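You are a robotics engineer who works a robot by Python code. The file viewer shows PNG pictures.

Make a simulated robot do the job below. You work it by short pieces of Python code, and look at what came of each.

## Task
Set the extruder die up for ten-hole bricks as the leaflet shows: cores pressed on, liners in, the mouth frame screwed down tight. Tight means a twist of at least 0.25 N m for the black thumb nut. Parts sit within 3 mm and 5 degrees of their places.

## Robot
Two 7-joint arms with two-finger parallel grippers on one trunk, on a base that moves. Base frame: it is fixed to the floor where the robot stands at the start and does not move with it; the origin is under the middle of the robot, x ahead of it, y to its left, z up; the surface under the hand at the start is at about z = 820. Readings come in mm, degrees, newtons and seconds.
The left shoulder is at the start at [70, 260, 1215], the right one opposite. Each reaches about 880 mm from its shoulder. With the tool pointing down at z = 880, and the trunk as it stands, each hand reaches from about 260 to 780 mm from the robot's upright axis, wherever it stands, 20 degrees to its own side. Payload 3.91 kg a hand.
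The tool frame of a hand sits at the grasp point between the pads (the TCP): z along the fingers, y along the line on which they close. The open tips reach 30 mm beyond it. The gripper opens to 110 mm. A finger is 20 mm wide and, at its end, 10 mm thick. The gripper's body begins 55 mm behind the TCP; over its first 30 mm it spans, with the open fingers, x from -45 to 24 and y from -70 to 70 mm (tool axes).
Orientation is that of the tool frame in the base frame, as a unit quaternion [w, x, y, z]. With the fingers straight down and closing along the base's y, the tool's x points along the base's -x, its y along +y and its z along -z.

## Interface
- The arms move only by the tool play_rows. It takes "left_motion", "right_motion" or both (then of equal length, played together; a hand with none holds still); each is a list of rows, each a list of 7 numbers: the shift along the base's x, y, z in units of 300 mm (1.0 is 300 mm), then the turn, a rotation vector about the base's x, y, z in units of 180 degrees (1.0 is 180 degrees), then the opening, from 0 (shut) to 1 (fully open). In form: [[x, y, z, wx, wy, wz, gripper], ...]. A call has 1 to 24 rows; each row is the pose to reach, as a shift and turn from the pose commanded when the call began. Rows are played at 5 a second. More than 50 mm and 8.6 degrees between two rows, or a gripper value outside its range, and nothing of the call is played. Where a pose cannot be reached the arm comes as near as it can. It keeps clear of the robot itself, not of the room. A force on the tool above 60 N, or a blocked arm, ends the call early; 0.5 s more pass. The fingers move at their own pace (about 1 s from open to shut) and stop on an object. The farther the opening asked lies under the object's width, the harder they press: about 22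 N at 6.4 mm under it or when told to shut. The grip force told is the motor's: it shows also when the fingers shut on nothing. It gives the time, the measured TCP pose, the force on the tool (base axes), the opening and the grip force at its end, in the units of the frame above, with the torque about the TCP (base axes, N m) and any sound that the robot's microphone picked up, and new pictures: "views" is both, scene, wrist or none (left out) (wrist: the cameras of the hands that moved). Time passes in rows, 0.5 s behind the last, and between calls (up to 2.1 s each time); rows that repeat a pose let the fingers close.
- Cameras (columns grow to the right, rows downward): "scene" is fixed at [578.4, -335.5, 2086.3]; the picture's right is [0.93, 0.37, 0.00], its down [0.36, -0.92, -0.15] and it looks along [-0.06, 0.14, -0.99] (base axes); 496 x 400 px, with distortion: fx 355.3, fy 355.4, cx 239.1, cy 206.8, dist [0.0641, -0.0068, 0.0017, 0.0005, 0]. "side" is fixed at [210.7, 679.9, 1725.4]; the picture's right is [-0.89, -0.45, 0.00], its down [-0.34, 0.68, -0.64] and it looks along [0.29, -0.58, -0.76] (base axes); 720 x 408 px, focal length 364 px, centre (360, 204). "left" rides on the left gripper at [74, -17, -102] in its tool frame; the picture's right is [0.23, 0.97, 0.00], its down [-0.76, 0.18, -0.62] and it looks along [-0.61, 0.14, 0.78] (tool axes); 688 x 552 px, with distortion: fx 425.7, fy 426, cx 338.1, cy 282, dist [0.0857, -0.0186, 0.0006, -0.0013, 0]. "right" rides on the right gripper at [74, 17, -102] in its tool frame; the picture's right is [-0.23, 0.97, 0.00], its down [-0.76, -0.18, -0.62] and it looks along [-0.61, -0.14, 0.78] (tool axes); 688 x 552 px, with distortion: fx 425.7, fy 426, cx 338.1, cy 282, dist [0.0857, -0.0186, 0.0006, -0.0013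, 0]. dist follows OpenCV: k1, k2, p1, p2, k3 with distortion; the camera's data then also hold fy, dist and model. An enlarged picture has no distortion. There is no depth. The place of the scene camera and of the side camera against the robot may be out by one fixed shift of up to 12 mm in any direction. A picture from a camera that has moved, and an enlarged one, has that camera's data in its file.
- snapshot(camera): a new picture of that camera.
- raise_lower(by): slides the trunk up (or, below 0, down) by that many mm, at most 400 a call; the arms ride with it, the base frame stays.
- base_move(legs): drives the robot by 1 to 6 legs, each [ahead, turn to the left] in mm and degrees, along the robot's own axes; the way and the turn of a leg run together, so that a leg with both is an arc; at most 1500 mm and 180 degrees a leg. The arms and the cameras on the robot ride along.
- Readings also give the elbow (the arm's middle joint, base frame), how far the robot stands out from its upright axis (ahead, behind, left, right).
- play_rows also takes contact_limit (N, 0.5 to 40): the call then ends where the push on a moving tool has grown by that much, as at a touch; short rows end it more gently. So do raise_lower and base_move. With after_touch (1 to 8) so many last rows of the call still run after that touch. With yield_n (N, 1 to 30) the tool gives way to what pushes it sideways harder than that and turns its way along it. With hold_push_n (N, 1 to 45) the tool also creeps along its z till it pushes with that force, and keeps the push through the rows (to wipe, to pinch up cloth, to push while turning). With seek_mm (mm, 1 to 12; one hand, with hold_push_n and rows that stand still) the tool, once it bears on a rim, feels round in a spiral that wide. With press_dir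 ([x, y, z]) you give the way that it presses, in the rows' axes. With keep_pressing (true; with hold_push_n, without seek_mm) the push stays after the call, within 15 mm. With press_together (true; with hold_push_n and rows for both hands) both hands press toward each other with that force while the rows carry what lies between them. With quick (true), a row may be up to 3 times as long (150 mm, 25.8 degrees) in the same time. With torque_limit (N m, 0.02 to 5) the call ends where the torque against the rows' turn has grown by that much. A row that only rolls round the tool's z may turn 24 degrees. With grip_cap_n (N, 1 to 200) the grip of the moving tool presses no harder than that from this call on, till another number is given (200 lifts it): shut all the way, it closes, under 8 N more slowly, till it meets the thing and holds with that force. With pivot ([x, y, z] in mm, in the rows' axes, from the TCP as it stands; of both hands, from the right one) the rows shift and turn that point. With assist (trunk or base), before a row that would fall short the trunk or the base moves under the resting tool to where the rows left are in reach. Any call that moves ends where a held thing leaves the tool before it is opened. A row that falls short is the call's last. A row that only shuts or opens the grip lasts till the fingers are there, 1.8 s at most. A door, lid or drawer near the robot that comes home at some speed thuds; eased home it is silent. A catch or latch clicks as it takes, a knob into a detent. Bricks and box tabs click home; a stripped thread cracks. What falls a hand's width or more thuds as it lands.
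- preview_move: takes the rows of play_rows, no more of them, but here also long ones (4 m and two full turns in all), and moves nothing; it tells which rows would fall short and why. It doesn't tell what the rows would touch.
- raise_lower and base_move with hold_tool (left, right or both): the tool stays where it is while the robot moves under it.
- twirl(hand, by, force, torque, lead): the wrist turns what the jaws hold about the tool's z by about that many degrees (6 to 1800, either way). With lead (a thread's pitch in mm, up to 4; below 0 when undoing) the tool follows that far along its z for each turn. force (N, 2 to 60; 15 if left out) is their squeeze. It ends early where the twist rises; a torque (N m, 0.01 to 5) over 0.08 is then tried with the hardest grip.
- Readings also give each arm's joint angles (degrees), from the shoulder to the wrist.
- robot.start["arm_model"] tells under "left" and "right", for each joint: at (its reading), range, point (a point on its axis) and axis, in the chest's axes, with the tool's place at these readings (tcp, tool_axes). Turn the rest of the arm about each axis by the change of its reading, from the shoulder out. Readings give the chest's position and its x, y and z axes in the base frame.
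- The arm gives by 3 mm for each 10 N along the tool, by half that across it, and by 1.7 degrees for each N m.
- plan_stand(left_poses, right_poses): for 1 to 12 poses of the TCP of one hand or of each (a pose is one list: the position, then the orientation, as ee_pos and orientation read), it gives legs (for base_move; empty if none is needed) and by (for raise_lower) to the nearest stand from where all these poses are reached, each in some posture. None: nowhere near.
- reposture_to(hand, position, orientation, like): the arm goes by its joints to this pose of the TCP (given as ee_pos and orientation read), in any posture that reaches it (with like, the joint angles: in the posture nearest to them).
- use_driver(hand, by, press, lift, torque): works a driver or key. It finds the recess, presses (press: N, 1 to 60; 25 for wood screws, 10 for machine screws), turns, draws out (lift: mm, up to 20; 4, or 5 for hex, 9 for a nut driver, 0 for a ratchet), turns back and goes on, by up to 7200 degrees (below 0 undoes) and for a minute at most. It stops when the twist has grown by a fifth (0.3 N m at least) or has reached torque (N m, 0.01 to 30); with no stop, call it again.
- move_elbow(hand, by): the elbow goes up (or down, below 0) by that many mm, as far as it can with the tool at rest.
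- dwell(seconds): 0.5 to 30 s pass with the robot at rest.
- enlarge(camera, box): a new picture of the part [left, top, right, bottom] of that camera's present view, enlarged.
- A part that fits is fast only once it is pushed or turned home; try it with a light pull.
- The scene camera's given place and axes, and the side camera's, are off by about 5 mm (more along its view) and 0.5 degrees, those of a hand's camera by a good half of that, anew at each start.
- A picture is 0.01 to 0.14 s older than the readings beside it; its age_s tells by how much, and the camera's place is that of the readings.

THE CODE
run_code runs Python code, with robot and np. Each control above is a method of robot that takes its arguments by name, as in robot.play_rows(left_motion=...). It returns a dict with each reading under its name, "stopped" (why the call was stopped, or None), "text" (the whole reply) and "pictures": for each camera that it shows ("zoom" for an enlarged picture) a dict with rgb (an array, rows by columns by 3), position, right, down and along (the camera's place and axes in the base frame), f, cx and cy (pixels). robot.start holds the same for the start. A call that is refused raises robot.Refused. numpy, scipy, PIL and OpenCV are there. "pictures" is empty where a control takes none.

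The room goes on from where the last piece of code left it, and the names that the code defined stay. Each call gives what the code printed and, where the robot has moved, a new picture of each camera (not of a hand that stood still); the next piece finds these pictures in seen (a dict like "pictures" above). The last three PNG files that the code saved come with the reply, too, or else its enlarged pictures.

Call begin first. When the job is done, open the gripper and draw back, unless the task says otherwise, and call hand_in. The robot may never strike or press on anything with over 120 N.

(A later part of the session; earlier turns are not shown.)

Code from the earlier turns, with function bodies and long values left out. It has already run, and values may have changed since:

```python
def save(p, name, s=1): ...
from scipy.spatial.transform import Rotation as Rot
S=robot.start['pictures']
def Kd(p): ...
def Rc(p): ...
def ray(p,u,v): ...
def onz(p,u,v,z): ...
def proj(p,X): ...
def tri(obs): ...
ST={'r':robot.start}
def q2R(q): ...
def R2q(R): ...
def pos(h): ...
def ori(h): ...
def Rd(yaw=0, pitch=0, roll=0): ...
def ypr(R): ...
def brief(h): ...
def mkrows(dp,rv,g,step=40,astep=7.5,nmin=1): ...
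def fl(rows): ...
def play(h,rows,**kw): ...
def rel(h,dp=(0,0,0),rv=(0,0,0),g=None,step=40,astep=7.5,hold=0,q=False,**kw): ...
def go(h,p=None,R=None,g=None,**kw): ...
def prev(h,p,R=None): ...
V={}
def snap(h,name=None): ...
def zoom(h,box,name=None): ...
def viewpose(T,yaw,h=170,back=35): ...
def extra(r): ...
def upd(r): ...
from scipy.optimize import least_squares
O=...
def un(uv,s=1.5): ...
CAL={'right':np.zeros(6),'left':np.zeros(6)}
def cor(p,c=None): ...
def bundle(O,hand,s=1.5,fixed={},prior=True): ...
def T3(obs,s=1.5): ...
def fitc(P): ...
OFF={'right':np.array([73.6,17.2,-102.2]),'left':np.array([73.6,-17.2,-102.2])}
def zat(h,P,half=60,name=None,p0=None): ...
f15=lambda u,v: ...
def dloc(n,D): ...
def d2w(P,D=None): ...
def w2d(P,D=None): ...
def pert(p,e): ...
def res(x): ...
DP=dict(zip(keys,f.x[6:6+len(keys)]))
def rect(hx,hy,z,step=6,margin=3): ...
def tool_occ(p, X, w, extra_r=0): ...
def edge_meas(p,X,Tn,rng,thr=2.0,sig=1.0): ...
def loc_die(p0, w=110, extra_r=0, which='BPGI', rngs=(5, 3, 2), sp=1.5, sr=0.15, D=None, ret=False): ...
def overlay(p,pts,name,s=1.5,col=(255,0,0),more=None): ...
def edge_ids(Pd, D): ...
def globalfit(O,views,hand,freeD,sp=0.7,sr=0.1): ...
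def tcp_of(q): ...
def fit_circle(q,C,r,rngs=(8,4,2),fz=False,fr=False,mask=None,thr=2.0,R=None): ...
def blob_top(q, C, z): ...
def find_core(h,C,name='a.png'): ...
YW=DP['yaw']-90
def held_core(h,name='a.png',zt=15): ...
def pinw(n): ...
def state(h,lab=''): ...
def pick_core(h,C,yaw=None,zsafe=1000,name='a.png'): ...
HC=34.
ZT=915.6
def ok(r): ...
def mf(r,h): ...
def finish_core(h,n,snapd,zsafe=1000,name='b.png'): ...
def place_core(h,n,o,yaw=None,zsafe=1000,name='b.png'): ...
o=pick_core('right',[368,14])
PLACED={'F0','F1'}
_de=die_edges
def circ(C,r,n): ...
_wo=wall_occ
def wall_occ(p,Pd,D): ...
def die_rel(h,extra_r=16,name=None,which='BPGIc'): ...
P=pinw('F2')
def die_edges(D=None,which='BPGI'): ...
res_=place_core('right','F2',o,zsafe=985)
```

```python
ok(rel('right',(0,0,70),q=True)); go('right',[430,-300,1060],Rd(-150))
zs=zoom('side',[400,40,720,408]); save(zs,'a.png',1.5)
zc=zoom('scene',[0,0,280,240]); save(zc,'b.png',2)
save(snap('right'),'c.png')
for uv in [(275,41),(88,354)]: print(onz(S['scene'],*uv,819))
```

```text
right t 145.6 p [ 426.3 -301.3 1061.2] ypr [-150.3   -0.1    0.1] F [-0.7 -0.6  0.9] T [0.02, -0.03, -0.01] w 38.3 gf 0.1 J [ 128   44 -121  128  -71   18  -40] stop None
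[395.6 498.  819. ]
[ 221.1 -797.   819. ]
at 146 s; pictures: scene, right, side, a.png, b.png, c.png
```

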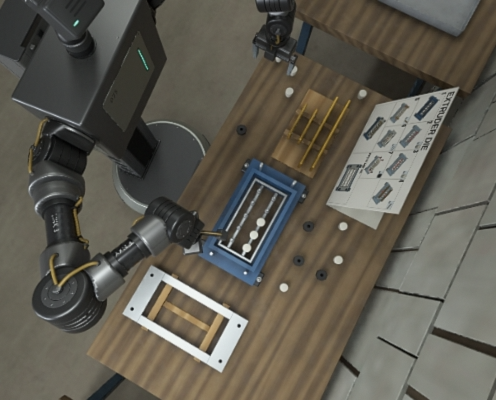

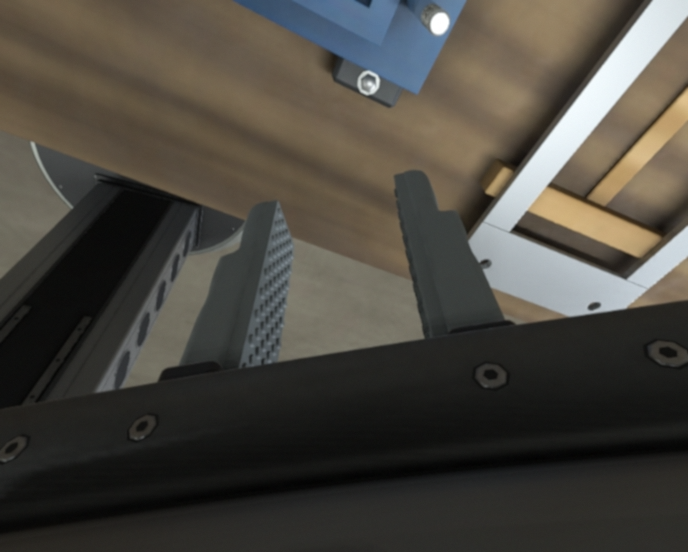

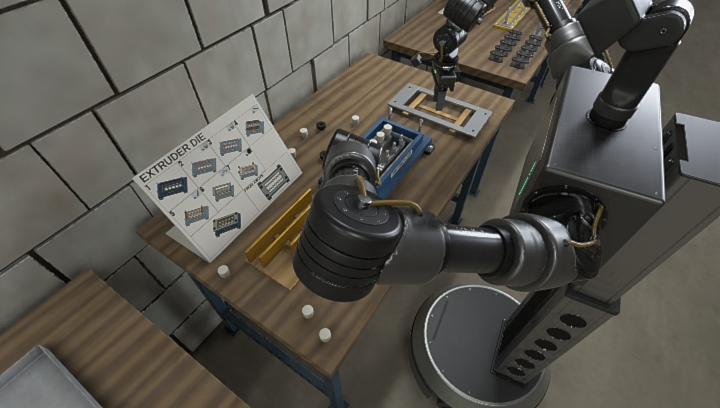

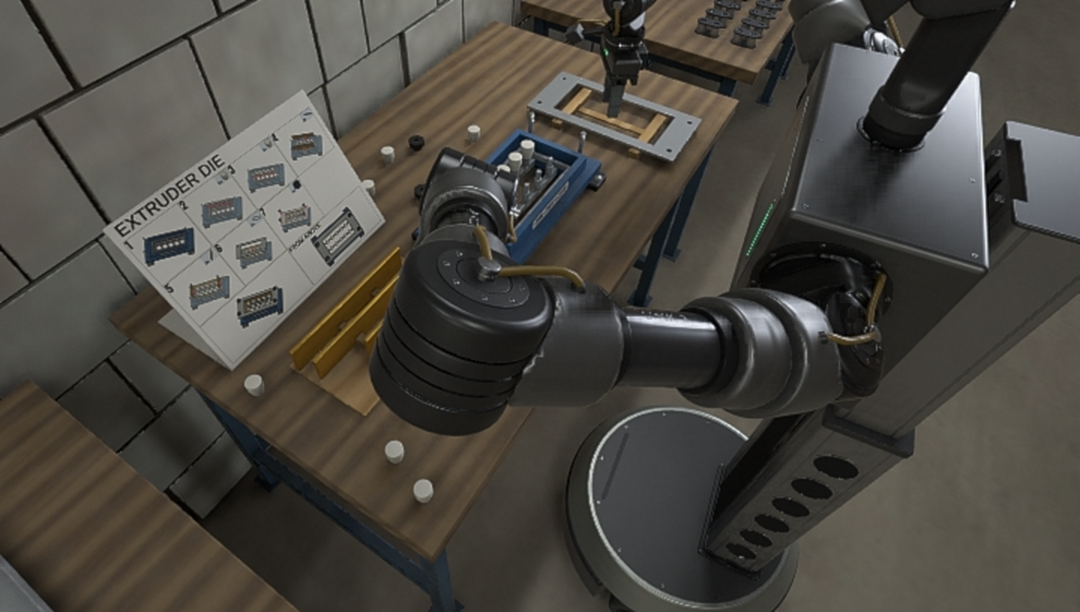

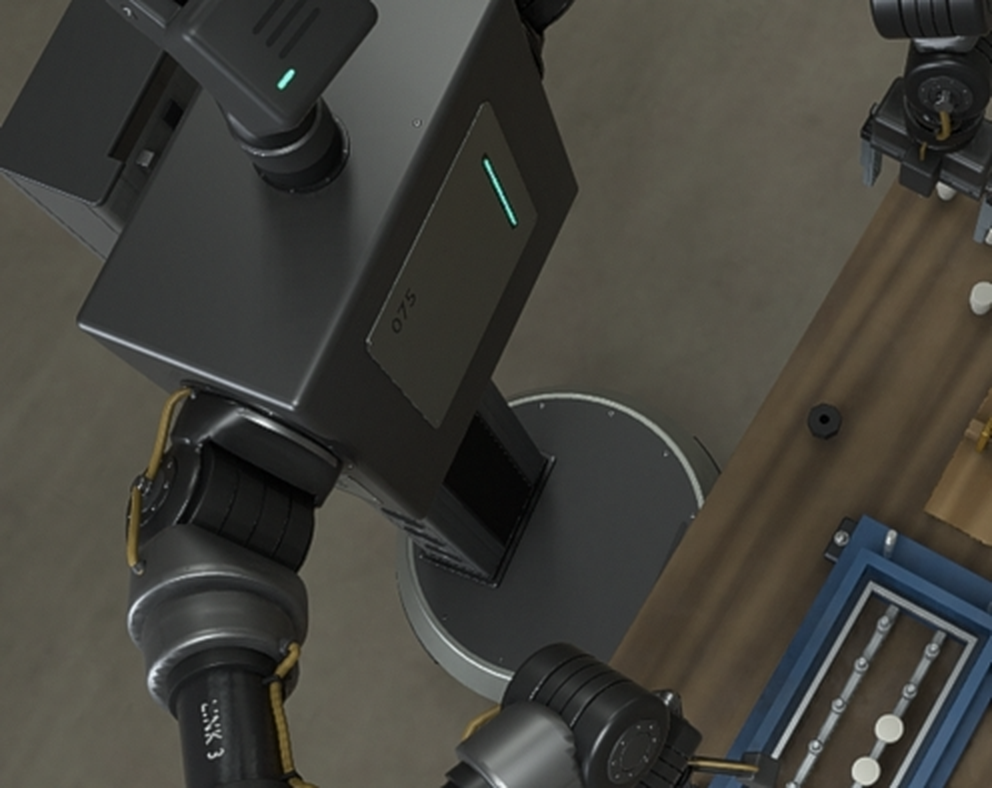

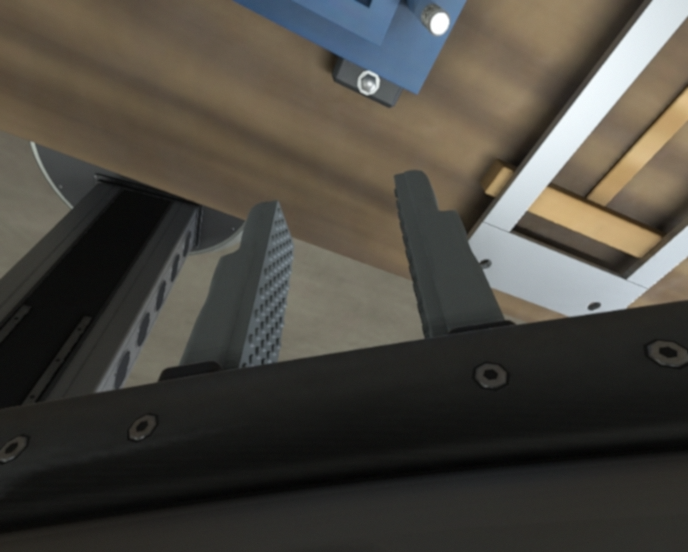

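```python
X,e=tri([(zc,*un((298,405),2)),(zs,*un((833,45)))]); print('chest top front right',X,e)
for z in (900,950,1000,1050,1100): print(z,onz(zc,*un((578,190),2),z))
print(ST['r']['chest position'],ST['r']['robot x, y, heading'],ST['r']['stands out'])
def pose(p,yaw): return [float(x) for x in p]+R2q(Rd(yaw))
L=[pose(p,YW) for p in [(433,430,866),(497,401,866),(513,317,866),(763,406,866),(403,120,860),(860,-85,866),(600,-85,930),(630,-184,930),(494,-166,930)]]+[pose((544,-310,930),YW-90),pose((580,-40,930),YW-90)]
Rr=[pose(p,YW) for p in [(880,-197,866),(748,-350,866),(848,-262,860),(522,-267,930),(480,-335,950),(484,-480,865)]]
print(robot.plan_stand(left_poses=L,right_poses=Rr)['text'])
```

```text
chest top front right [ 134.3 -179.5 1315.2] [0.8435381784502233, 0.8435381784502443]
900 [ 72.8 237.1 900. ]
950 [ 94.1 213.  950. ]
1000 [ 115.4  188.8 1000. ]
1050 [ 136.7  164.7 1050. ]
1100 [ 158.   140.6 1100. ]
[-0.7, -0.5, 1220.6] [-1.2, -5.6, 0.1] [524.0, 284.0, 569.0, 583.0]
legs: None
by: None
at 146 s; pictures: scene, side
```

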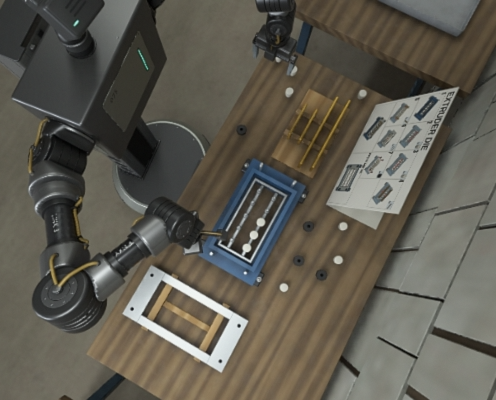

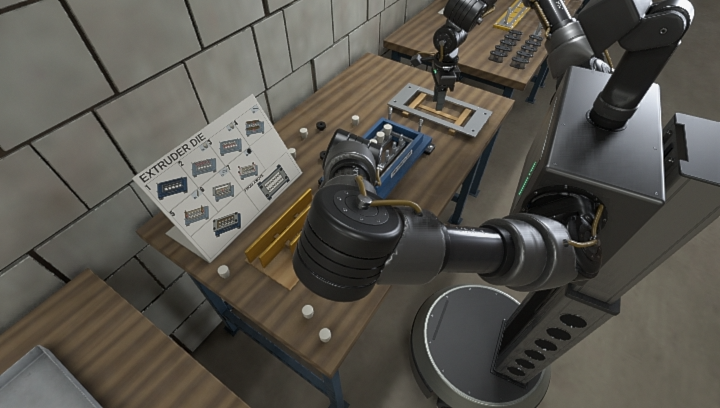

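```python
r=upd(robot.base_move(legs=[[0,-22],[80,0]])); print(r['text'])
```

```text
time_s: 148.5
left_ee_pos: [589.1, 86.0, 1042.1]
left_orientation: [-0.003, 0.86, 0.51, 0.001]
left_contact_force: [0.2, 0.6, 0.0]
left_wrist_torque: [0.01, -0.04, 0.02]
left_width: 110.1
left_finger_force: 0.1
left_joint angles: [126.6, 41.2, -125.9, 125.3, -66.8, 16.3, 71.9]
left_elbow: [555.8, 307.8, 1385.9]
right_ee_pos: [357.3, -468.5, 1061.5]
right_orientation: [0.001, 0.998, 0.069, 0.002]
right_contact_force: [0.2, 0.6, 0.8]
right_wrist_torque: [-0.05, -0.01, -0.01]
right_width: 38.3
right_finger_force: 0.0
right_joint angles: [127.5, 43.9, -121.3, 127.5, -71.2, 18.5, -40.5]
right_elbow: [175.5, -614.8, 1386.6]
trunk travel left (down, up): [-731.0, 209.0]
robot x, y, heading: [73.5, -30.1, -21.7]
stands out: [522.0, 284.0, 570.0, 582.0]
chest position: [72.2, -28.0, 1220.7]
chest axes: [[0.9283, -0.3718, 0.0025], [0.3718, 0.9283, -0.0002], [-0.0023, 0.0011, 1.0]]
at 149 s; pictures: scene, right, left, side
```

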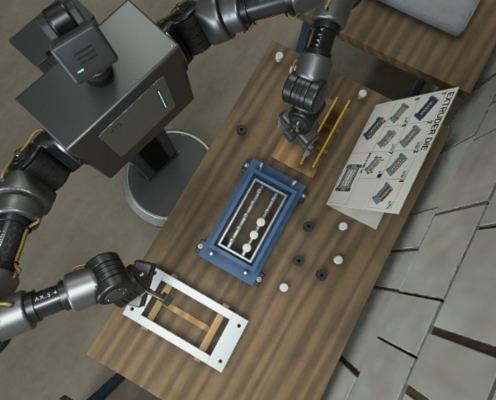

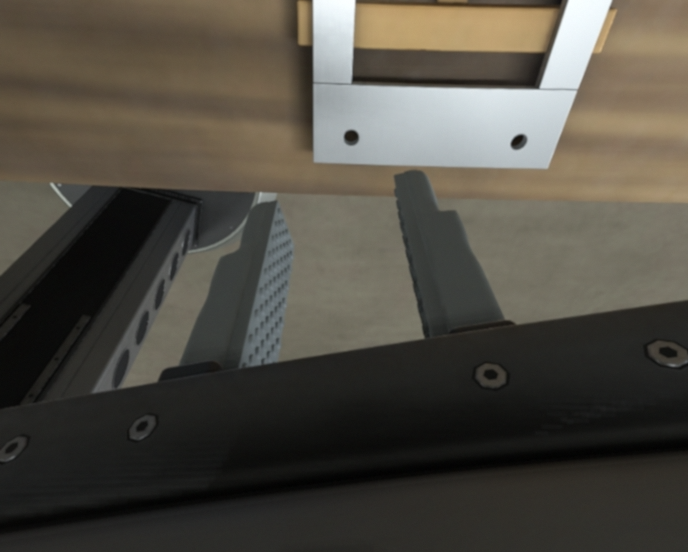

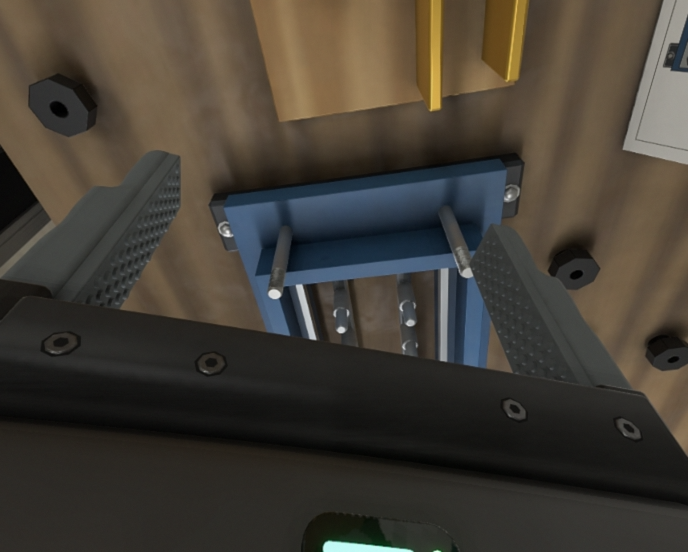

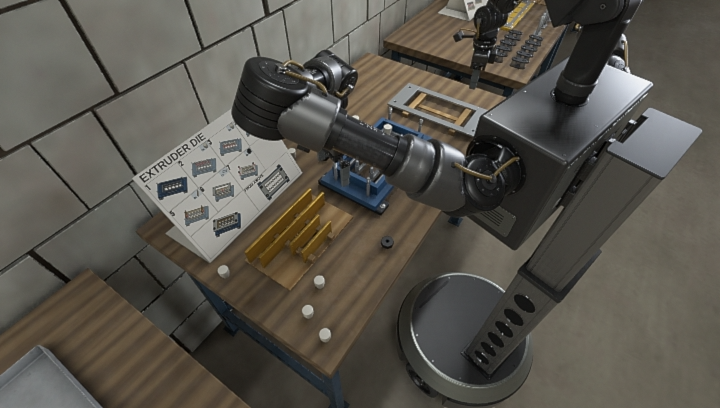

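```python
ok(go('left',[570,-110,1030],Rd(YW)))
q,e=loc_die(snap('left'),which='BPGIc',rngs=(7,4,2),sp=3,sr=0.3); print(np.round(e,2).tolist(),q['inl']); overlay(q,d2w(q['Pd']),'a.png')
for n in ['N0','N1','F4']: prev('left',[*pinw(n)[:2],925],Rd(YW))
for c in [(433,430),(497,401),(513,317),(763,406)]: prev('left',[*c,866],Rd(YW))
prev('right',[748,-350,866],Rd(YW))
```

```text
left t 150.2 p [ 571.8 -110.8 1026.8] ypr [-97.5  -0.2  -0.2] F [0.5 0.7 0.6] T [-0.02, -0.02, -0.02] w 110.1 gf 0.0 J [ 117   13 -117  107  -63   20  106] stop None
[-1.11, -1.18, -0.6, 0.0, 0.02, -0.02] (373, 396, 518)
every row is in reach
every row is in reach
every row is in reach
left hand would fall short: row 1 (row 1: joint 3, 4 at its end (1 is at the shoulder); short by 298.0 mm and 0.0 degrees; another posture of the arm reaches the last pose; with assist the robot looks for a place from which the rows are in reach)
every row is in reach
every row is in reach
every row is in reach
right hand would fall short: row 1 (row 1: joint 3 at its end (1 is at the shoulder); short by 81.0 mm and 13.0 degrees; no clear posture reaches the last pose from here; it does with the base 100.0 mm ahead and 0.0 to the left; with assist the robot looks for a place from which the rows are in reach)
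at 150 s; pictures: scene, left, side, a.png
```

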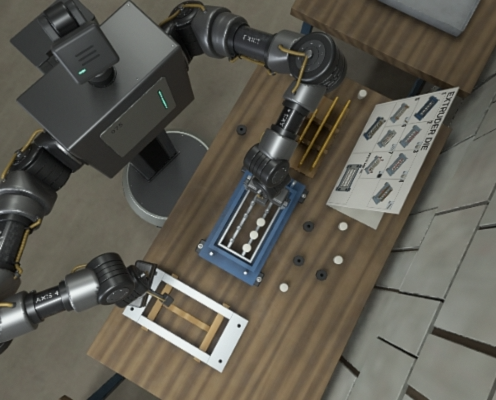

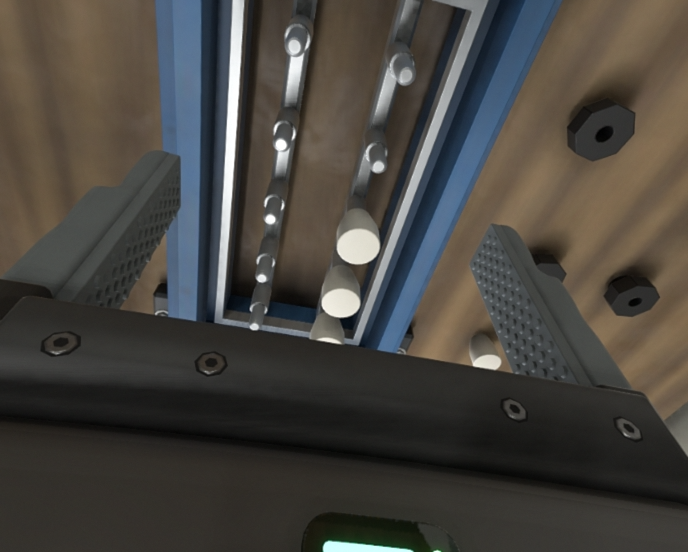

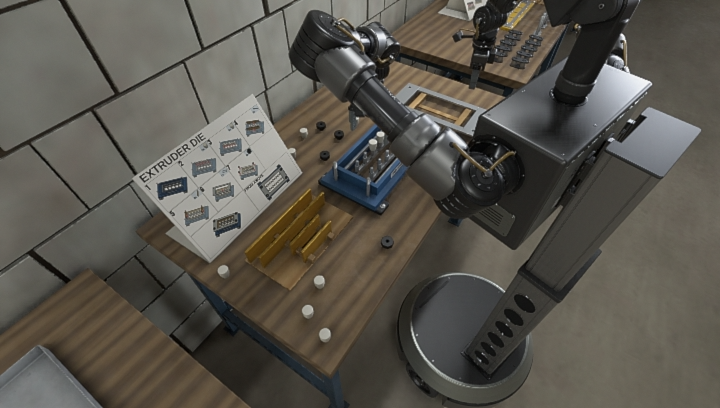

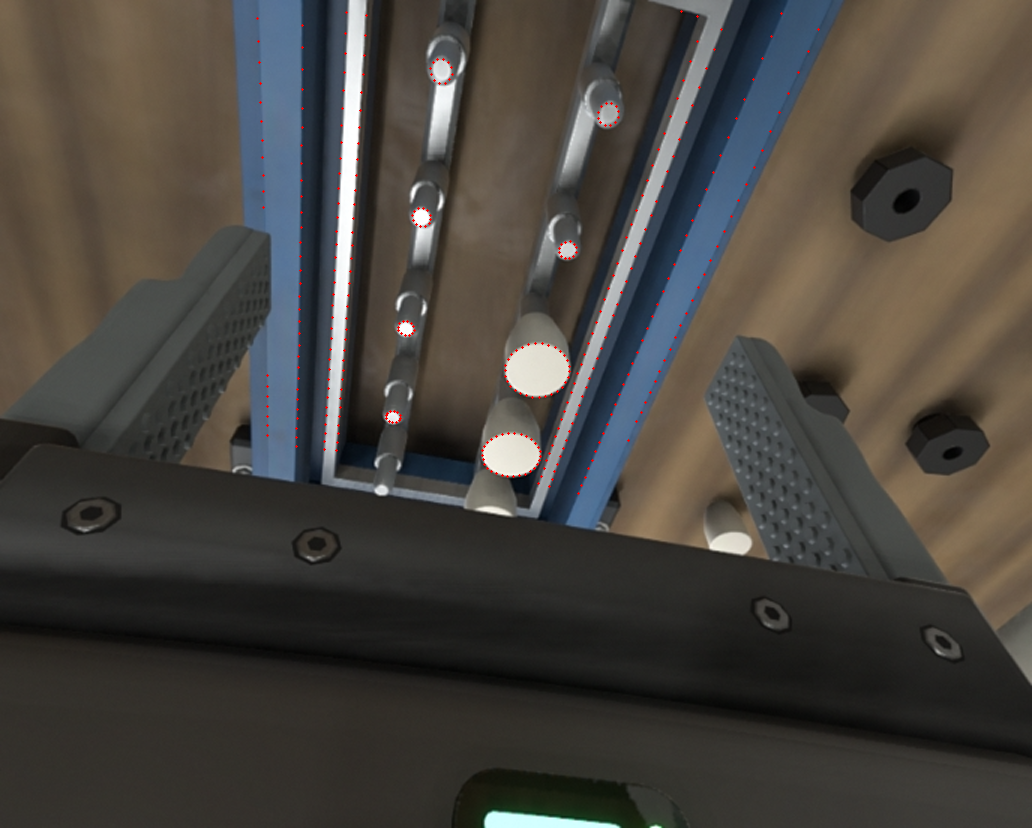

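```python
ok(go('left',[580,150,1000],Rd(YW),q=True))
o=pick_core('left',[513.4,317.4])
res_=place_core('left','F3',o); print(res_)
if res_: PLACED.add('F3')
```

```text
! left hand out of reach, approached as far as the arm can: row 4 (row 4: joint 3, 5 at its end (1 is at the shoulder); short by 7.0 mm and 0.0 degrees)
Traceback (most recent call last):
  File "code36", line 3, in <module>
    o=pick_core('left',[513.4,317.4])
  File "code26", line 10, in pick_core
    assert 'out of reach' not in r['text'] and not r['stopped']
           ^^^^^^^^^^^^^^^^^^^^^^^^^^^^^^^^^^^^^^^^^^^^^^^^^^^^
AssertionError
at 155 s; pictures: scene, left, side
```

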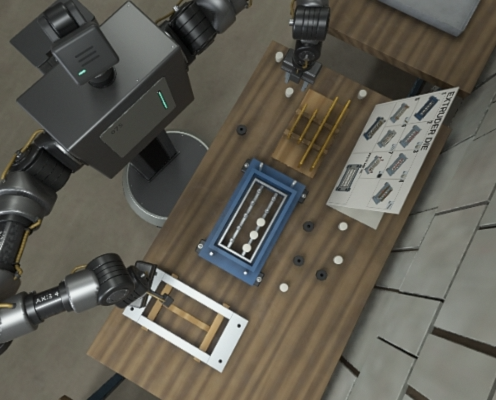

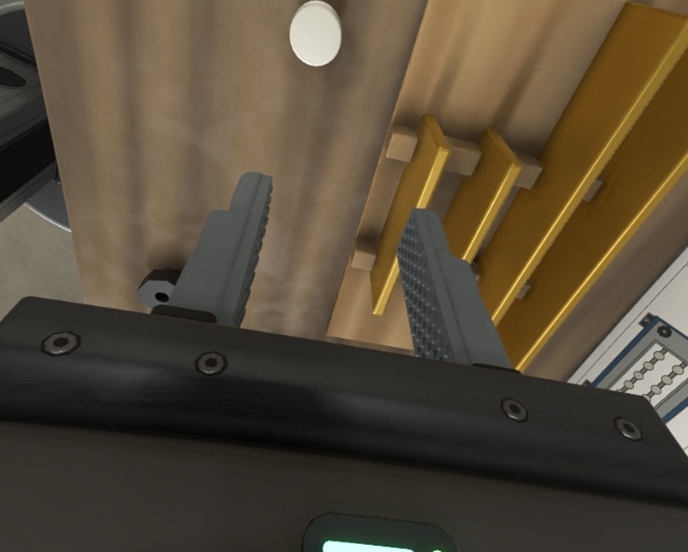

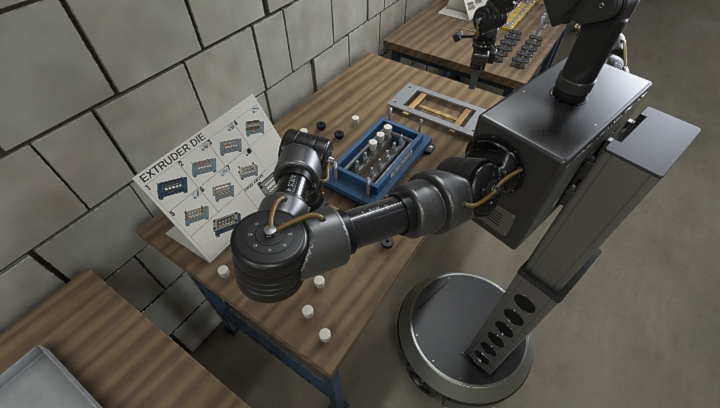

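```python
brief('left'); print(ST['r']['left_elbow'])
AM=robot.start['arm_model']
def fk(h,J):
    m=AM[h]; R=np.eye(3); t=np.zeros(3); ax=[];pt=[]
    for a,p,j0,j in zip(m['axis'],m['point'],m['at'],J):
        a=np.array(a)/np.linalg.norm(a); p=np.array(p); ax.append(R@a); pt.append(R@p+t)
        Ri=Rot.from_rotvec(a*np.radians(j-j0)).as_matrix(); t=R@(p-Ri@p)+t; R=R@Ri
    return R@np.array(m['tcp'])+t, R@np.array(m['tool_axes']).T, np.array(ax), np.array(pt)
def chest(): return np.array(ST['r']['chest position']), np.array(ST['r']['chest axes']).T
def ik(h,p,R,J0,ch=None,it=80,margin=3):
    c,A=ch or chest(); pc=A.T@(np.array(p)-c); Rc_=A.T@R.as_matrix(); rg=np.array(AM[h]['range']); mid=rg.mean(1); half=(rg[:,1]-rg[:,0])/2
    def r_(J):
        t,Rm,_,_=fk(h,J); d=np.minimum(J-rg[:,0],rg[:,1]-J)
        return np.r_[(t-pc),np.degrees(Rot.from_matrix(Rm@Rc_.T).as_rotvec())*3,0.03*np.clip(25-d,0,None)]
    f=least_squares(r_,np.clip(J0,rg[:,0]+.1,rg[:,1]-.1),bounds=(rg[:,0],rg[:,1]),max_nfev=it)
    J=f.x; return J,np.linalg.norm(f.fun[:6]),np.minimum(J-rg[:,0],rg[:,1]-J).min()
def stand(x,y,hd,z=1220): return np.array([x,y,z]),Rot.from_euler('z',hd,degrees=True).as_matrix()
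c,A=chest(); t,Rm,_,_=fk('left',ST['r']['left_joint angles']); print(c+A@t,pos('left'))
J0=np.array([118,30,-120,110,-66,15,70.])
for dz in (0,100,200):
    for p in [(513,325,1000),(513,317,866),(497,401,866),(433,430,866),(433,430,980),(763,406,866),(403,120,860),(521,-266,929),(544,-310,929)]:
        J,e,m=ik('left',p,Rd(YW),J0,ch=(c+[0,0,dz],A)); print(dz,p,np.round(J).astype(int),round(e,1),round(m))
```

```text
left t 154.8 p [529.  282.6 999.4] ypr [-97.2   0.1  -0.1] F [-0.7 -0.9 -0.1] T [0.01, 0.01, 0.0] w 49.0 gf 0.1 J [ 148   78 -146  140  -84    8   71] stop None
[440.3, 497.7, 1289.9]
[529.  283.6 999.6] [529.  282.6 999.4]
0 (513, 325, 1000) [ 145   76 -147  139  -84    6   71] 35.8 0
0 (513, 317, 866) [  99   87 -123  130  -71  -15   55] 0.0 13
0 (497, 401, 866) [ 43 100 -75 124 -59 -11  37] 0.0 20
0 (433, 430, 866) [  68  110 -102  129  -59  -14   29] 0.0 15
0 (433, 430, 980) [ 38 123 -65 137 -56   2  35] 0.0 7
0 (763, 406, 866) [  95   63 -124   61  -64   16   16] 0.0 20
0 (403, 120, 860) [  99   26 -147  144  -44  -28  113] 26.6 0
0 (521, -266, 929) [ 103  -12 -118   80  -62   17  108] 0.0 11
0 (544, -310, 929) [ 101  -20 -122   62  -62   26   99] 0.0 3
100 (513, 325, 1000) [ 108   90 -122  133  -79  -10   57] 0.0 5
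100 (513, 317, 866) [  76   79 -122  118  -49  -22   46] 0.0 25
100 (497, 401, 866) [  74   90 -122  113  -44  -17   30] 0.0 25
100 (433, 430, 866) [  65   98 -122  117  -35  -20   23] 0.0 25
100 (433, 430, 980) [ 62 111 -96 131 -59 -12  30] 0.0 13
100 (763, 406, 866) [  77   56 -122   49  -51   20   16] 0.0 25
100 (403, 120, 860) [  71   36 -127  136  -64  -44  109] 0.0 8
100 (521, -266, 929) [  89  -13 -119   70  -63    8  100] 0.0 10
100 (544, -310, 929) [  87  -22 -123   49  -63   17   91] 0.0 1
200 (513, 325, 1000) [  69   84 -107  122  -58  -21   47] 0.0 22
200 (513, 317, 866) [  59   69 -122  103  -31  -22   40] 0.0 25
200 (497, 401, 866) [  55   77 -122   98  -24  -15   28] 0.0 25
200 (433, 430, 866) [  45   82 -122  102  -14  -18   23] 0.0 25
200 (433, 430, 980) [  69  100 -122  119  -40  -19   23] 0.0 25
200 (763, 406, 866) [  59   41 -132   20  -32   40   26] 0.0 15
200 (403, 120, 860) [  56   39 -122  117  -48  -46   82] 0.0 25
200 (521, -266, 929) [  73  -15 -116   51  -63   -1   85] 0.0 8
200 (544, -310, 929) [  69  -23 -112   29  -64    1   70] 10.4 0
at 155 s; pictures: none, as the robot has not moved
```

```python
r=upd(robot.raise_lower(by=100)); brief('left')
ok(go('left',[540,260,1000],Rd(YW)))
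prev('left',[513,325,1000]); prev('left',[513,317,866]); prev('left',[433,430,900])
```

```text
left t 156.6 p [ 530.   283.3 1097.4] ypr [-97.5   0.1  -0.1] F [-0.3  0.   0.9] T [-0.01, 0.0, 0.01] w 49.0 gf 0.0 J [ 149   78 -147  140  -83    8   71] stop None
left t 157.7 p [ 539.3  261.  1002. ] ypr [-97.7  -0.1   0.1] F [0.  0.2 0.9] T [0.03, 0.01, 0.0] w 49.0 gf 0.0 J [ 116   73 -137  133  -69  -10   70] stop None
every row is in reach
every row is in reach
every row is in reach
at 158 s; pictures: scene, right, left, side
```

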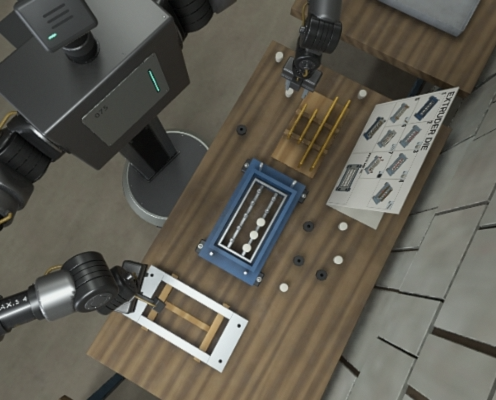

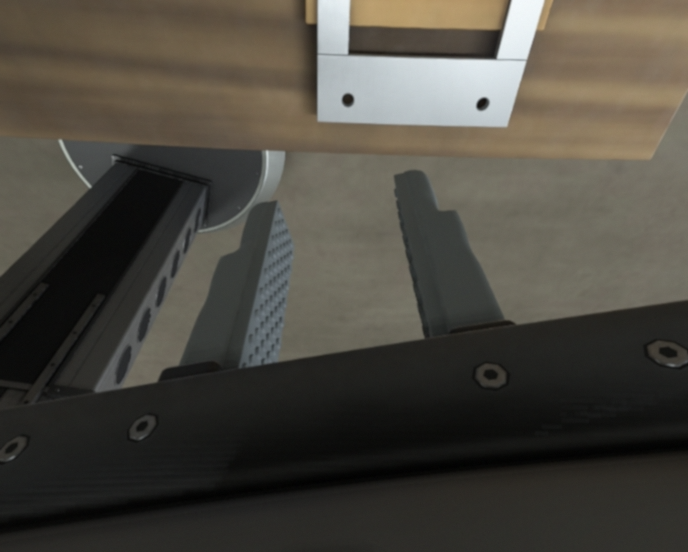

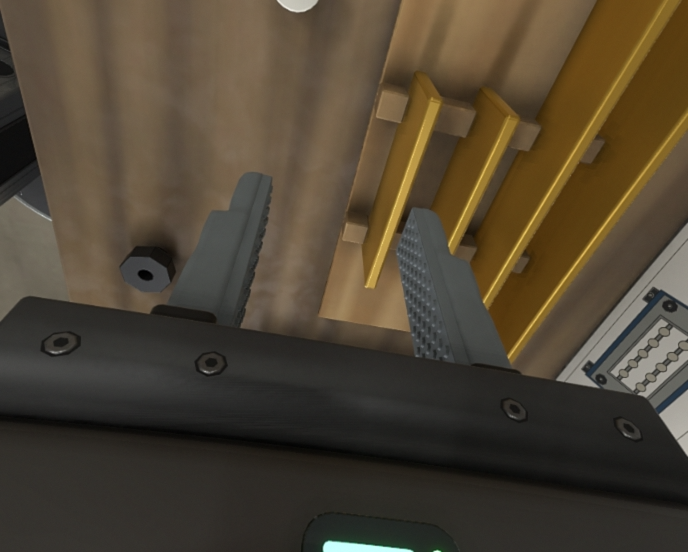

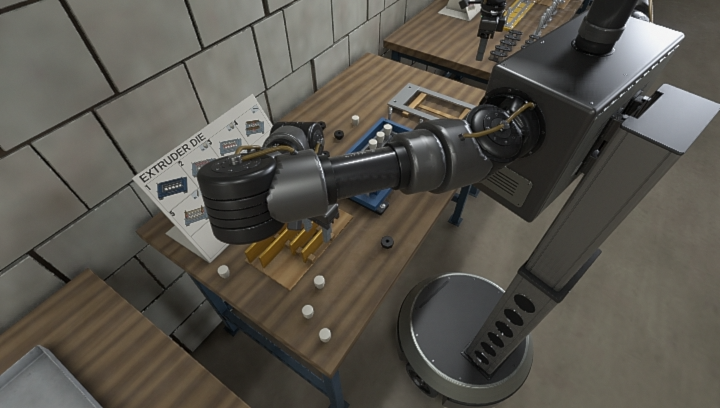

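```python
o=pick_core('left',[513.4,317.4],zsafe=970)
ok(go('left',[545,230,1000],Rd(YW),q=True))
res_=place_core('left','F3',o); print(res_)
if res_: PLACED.add('F3')
```

```text
core [513.6 319.9 851. ] [513.9 319.6 851. ] 13.29 (58, 60) rel [ -1.1  -5.5 -63.7]
core [512.3 317.7 851. ] [512.6 317.4 851. ] 13.35 (57, 60) rel [  1.2   0.1 -40.5]
left t 165.9 p [516.6 320.5 895.6] ypr [-97.3   0.2  -0.2] F [ 1.1 -0.1 -0.5] T [-0.03, 0.0, 0.01] w 25.7 gf 21.9 J [  85   82 -124  122  -56  -20   49] stop None
held [0.09, 0.31, 14.42] (40, 46)
  loc [0.36, -0.8, -0.47, -0.03, 0.05, 0.05] (161, 191, 344) tcp [ 593.1 -132.1  967. ] read [ 592.9 -131.8  966.8]
  bottom-pin [-2.6 -1.1 16. ]
  loc [0.23, 0.67, -0.24, 0.02, 0.27, -0.06] (165, 189, 335) tcp [ 596.1 -129.8  959.9] read [ 596.7 -130.   959.4]
  bottom-pin [0.2 1.3 8.8]
  loc [0.68, 0.3, 0.08, 0.03, 0.12, -0.01] (158, 184, 338) tcp [ 595.5 -132.2  954.5] read [ 595.5 -131.4  955.5]
  bottom-pin [-0.3 -1.2  3.4]
   ! heard: snap
  loc [0.16, -0.3, -1.45, -0.08, 0.07, -0.01] (118, 150, 299) tcp [ 596.2 -129.9  929.7] read [ 596.4 -129.2  931.1]
  top z 915.2 snap True
  loc [0.17, -0.32, -1.45, -0.07, 0.09, -0.02] (120, 150, 299) tcp [ 596.1 -129.9  929.6] read [ 596.5 -129.2  931.1]
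held [-1.13, 0.38, 15.29] (41, 46)
F3 snap True press [ 3.1  5.  15.4] pull [ 2.4  3.4 -5.4] top z 914.3 xy err [0.4 0. ]
True
at 183 s; pictures: scene, left, side, a.png, b.png
```

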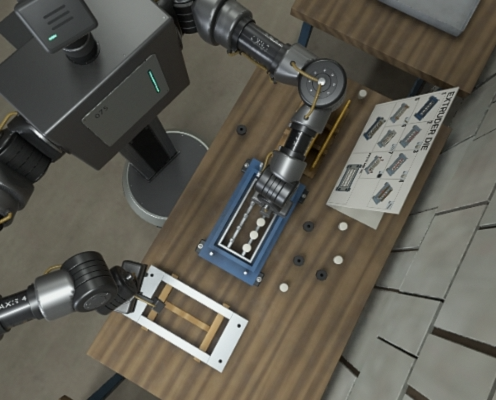

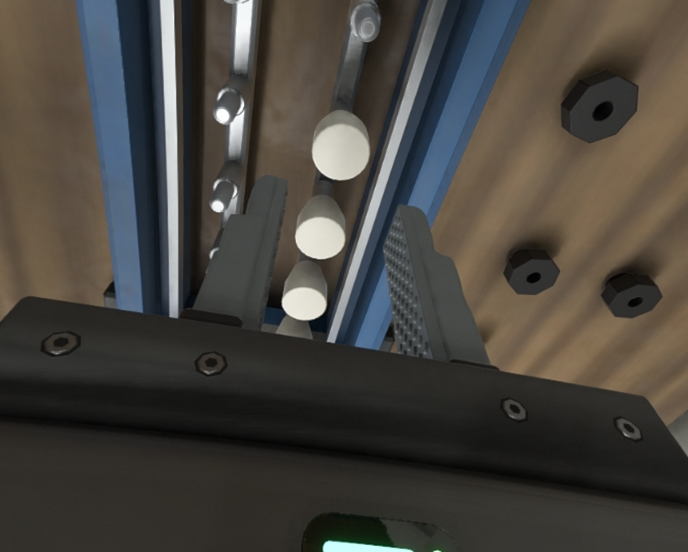

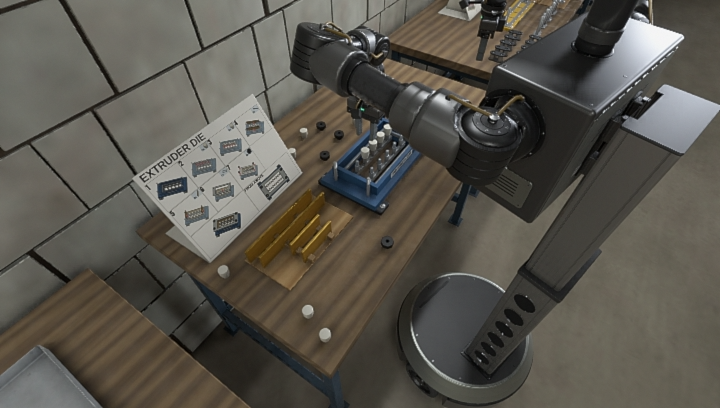

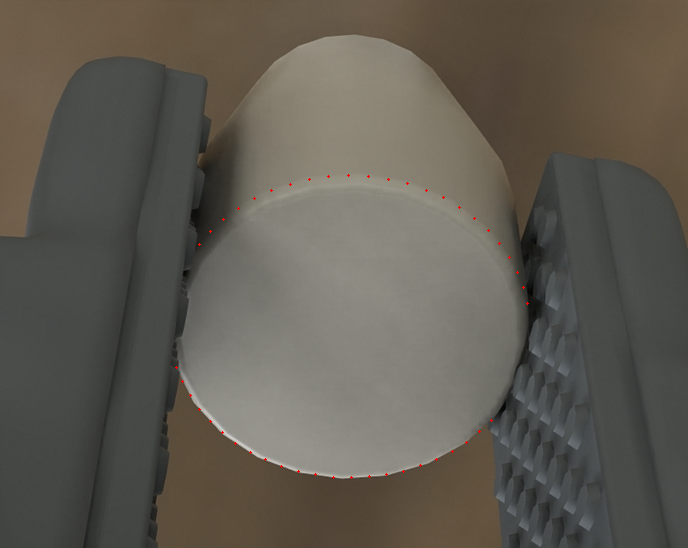

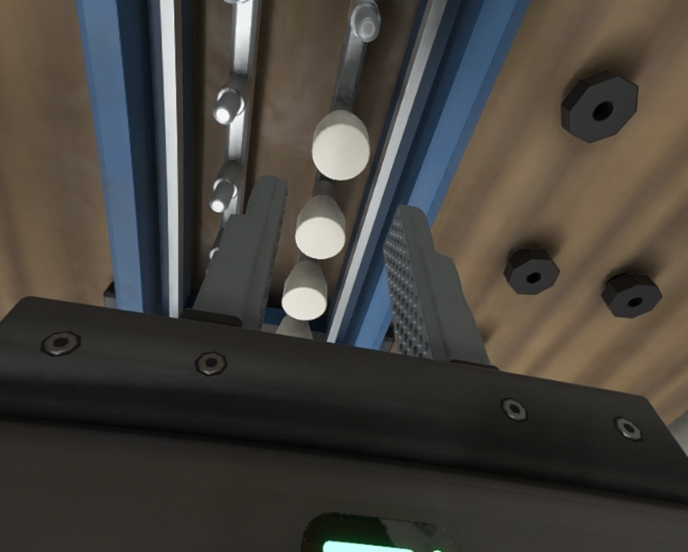

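```python
ok(go('left',[560,230,990],Rd(YW),q=True))
o=pick_core('left',[497,401],zsafe=960,name=None)
ok(rel('left',(0,0,60),q=True))
ok(go('left',[560,230,1000],Rd(YW),q=True))
res_=place_core('left','F4',o); print(res_)
if res_: PLACED.add('F4')
```

```text
core [496.7 404.  851. ] [497.  403.6 851. ] 13.34 (59, 60) rel [ -0.5  -2.8 -61.6]
core [497.8 403.3 851. ] [498. 403. 851.] 13.4 (58, 60) rel [  0.8  -0.5 -39.8]
left t 194.4 p [496.8 402.8 896. ] ypr [-97.5  -0.3  -0. ] F [-0.4  0.7  0. ] T [0.01, -0.05, 0.02] w 25.8 gf 21.6 J [  87   94 -128  116  -52  -17   30] stop None
held [0.67, -0.05, 14.82] (44, 46)
  loc [0.1, -0.51, 1.58, 0.14, 0.1, -0.1] (173, 221, 250) tcp [601.6 -82.7 968.5] read [602.  -81.4 967.1]
  bottom-pin [-0.4  1.3 17.1]
  loc [-0.44, -0.47, 1.28, 0.17, 0.11, -0.07] (166, 222, 251) tcp [603.1 -83.4 960.3] read [602.9 -82.6 960.1]
  bottom-pin [1.  0.7 8.8]
  loc [2.41, -2.61, 0.35, 0.46, 0.45, -0.08] (160, 210, 248) tcp [602.4 -84.8 953.6] read [602.7 -83.7 953.2]
  bottom-pin [ 0.  -0.5  2.1]
   ! heard: snap
  loc [-0.05, -1.02, -0.28, -0.01, 0.11, 0.02] (121, 161, 207) tcp [602.  -83.4 930.4] read [603.2 -81.5 930.2]
  top z 915.6 snap True
  loc [-0.12, -1.08, -0.29, -0.02, 0.07, 0.03] (119, 163, 209) tcp [602.4 -83.7 930.4] read [603.3 -81.8 930.3]
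held [0.0, -0.08, 15.9] (43, 46)
F4 snap True press [ 1.2 -0.6 14.7] pull [ 0.7 -3.1 -6.5] top z 914.5 xy err [ 0.2 -0.4]
True
at 212 s; pictures: scene, left, side, b.png
```

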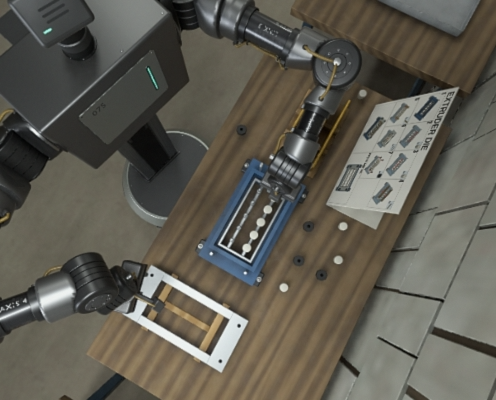

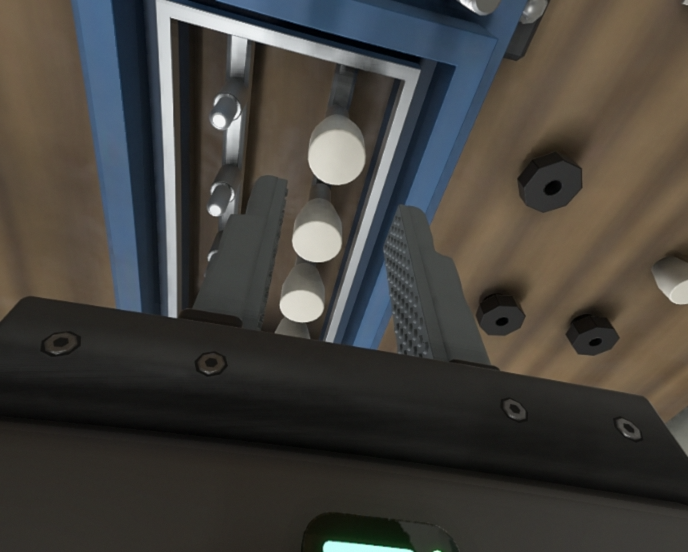

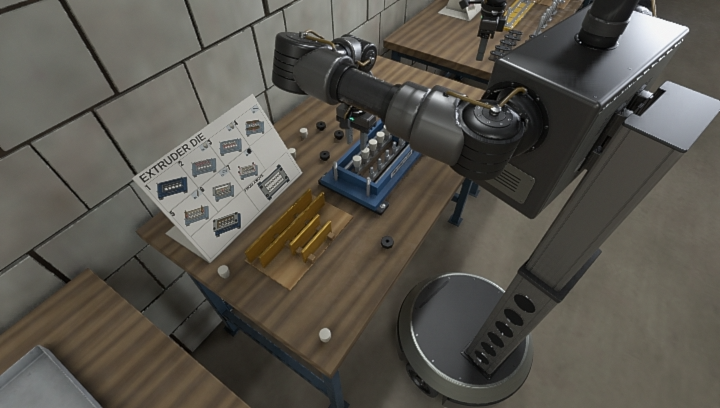

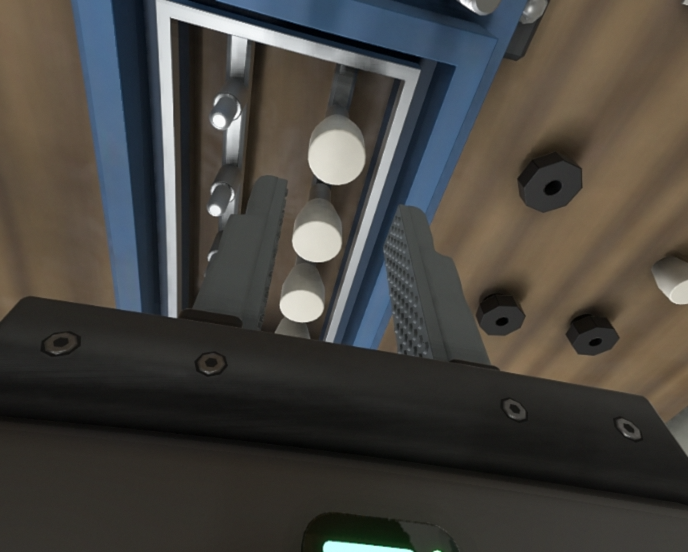

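```python
for a,b in [((376,104),(209,262)),((327,204),(302,172)),((459,87),(133,178)),((398,214),(252,94))]:
    print('leaflet',tri([(S['scene'],*a),(S['side'],*b)]))
import inspect
def finish_core(h,n,snapd,zsafe=1000,name='b.png'):
    P=pinw(n)
    r=rel(h,(0,0,-5),step=1.5,hold=3,q=True); snapd|='snap' in r['text']; fp=mf(r,h)
    r=rel(h,(0,0,fp[2]*0.43+1.2),step=2,hold=3,q=True); fl_=mf(r,h)
    t,Rt,q=die_rel(h); o2,_,_=held_core(h,None); top=(t+Rt.apply(o2))[2]
    print(n,'snap',snapd,'press',fp,'pull',fl_,'top z',round(top,1),'xy err',(t+Rt.apply(o2)-P)[:2])
    if not snapd or abs(top-ZT+0.5)>2: print('CHECK'); return False
    rel(h,(0,0,-1.2),q=True); rel(h,g=0.33,hold=1,q=True); ok(rel(h,(0,0,zsafe-pos(h)[2]),step=25,q=True))
    if name: save(snap(h),name)
    return True
ok(go('left',[560,230,990],Rd(YW),q=True))
ok(go('left',[500,380,950],Rd(YW),q=True))
o=pick_core('left',[427,432],zsafe=940,name=None)
ok(rel('left',(30,-10,50),q=True))
ok(go('left',[560,230,1000],Rd(YW),q=True))
res_=place_core('left','N4',o); print(res_)
if res_: PLACED.add('N4')
```

```text
leaflet (array([834.6, 390.3, 831.3]), [0.8225685740313251, 0.8225685740314235])
leaflet (array([793. , -29.8, 835.2]), [0.010250163261715236, 0.010250163261449613])
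leaflet (array([ 985.6,  374.5, 1087.4]), [0.5212597943787243, 0.5212597943783212])
leaflet (array([ 943.8,  -44.5, 1089.2]), [2.6138241203470427, 2.6138241203467407])
core [428.8 436.9 851. ] [429.  436.5 851. ] 13.31 (58, 60) rel [  1.1  -4.5 -62.7]
core [429.1 436.2 851. ] [429.3 435.8 851. ] 13.4 (58, 60) rel [  1.7  -1.1 -39.9]
left t 222.3 p [429.5 434.5 897.6] ypr [-97.1  -0.3  -0. ] F [-0.5 -0.3 -0.1] T [-0.02, 0.01, -0.01] w 26.2 gf 21.8 J [  82  104 -130  120  -46  -20   22] stop None
held [-0.2, 0.24, 14.95] (42, 46)
  loc [1.46, -2.4, 0.84, 0.08, 0.35, -0.03] (174, 209, 220) tcp [548.  -76.5 967.7] read [548.2 -75.  967. ]
  bottom-pin [ 1.7 -0.3 16.1]
  loc [0.3, -1.36, 1.05, 0.23, 0.27, -0.07] (182, 217, 226) tcp [545.9 -76.1 960.2] read [547.  -76.6 959.9]
  bottom-pin [-0.3  0.3  8.6]
  loc [0.39, -0.96, 1.03, 0.13, 0.37, -0.02] (168, 203, 213) tcp [545.9 -76.6 955.6] read [547.3 -75.5 956.3]
  bottom-pin [-0.4 -0.3  4. ]
   ! heard: snap
  loc [0.89, -2.3, 0.8, 0.06, 0.33, 0.03] (138, 184, 199) tcp [546.8 -75.6 931.1] read [547.5 -73.7 929.9]
  top z 916.2 snap True
  loc [1.55, -0.84, 0.22, 0.1, 0.35, 0.05] (143, 191, 207) tcp [546.8 -75.5 930.2] read [547.4 -75.8 929.9]
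held [-1.17, 0.24, 15.23] (45, 46)
N4 snap True press [ 0.2  2.2 16.7] pull [ 1.1  0.9 -7.8] top z 915.0 xy err [ 0.3 -0.4]
True
at 241 s; pictures: scene, left, side, b.png
```

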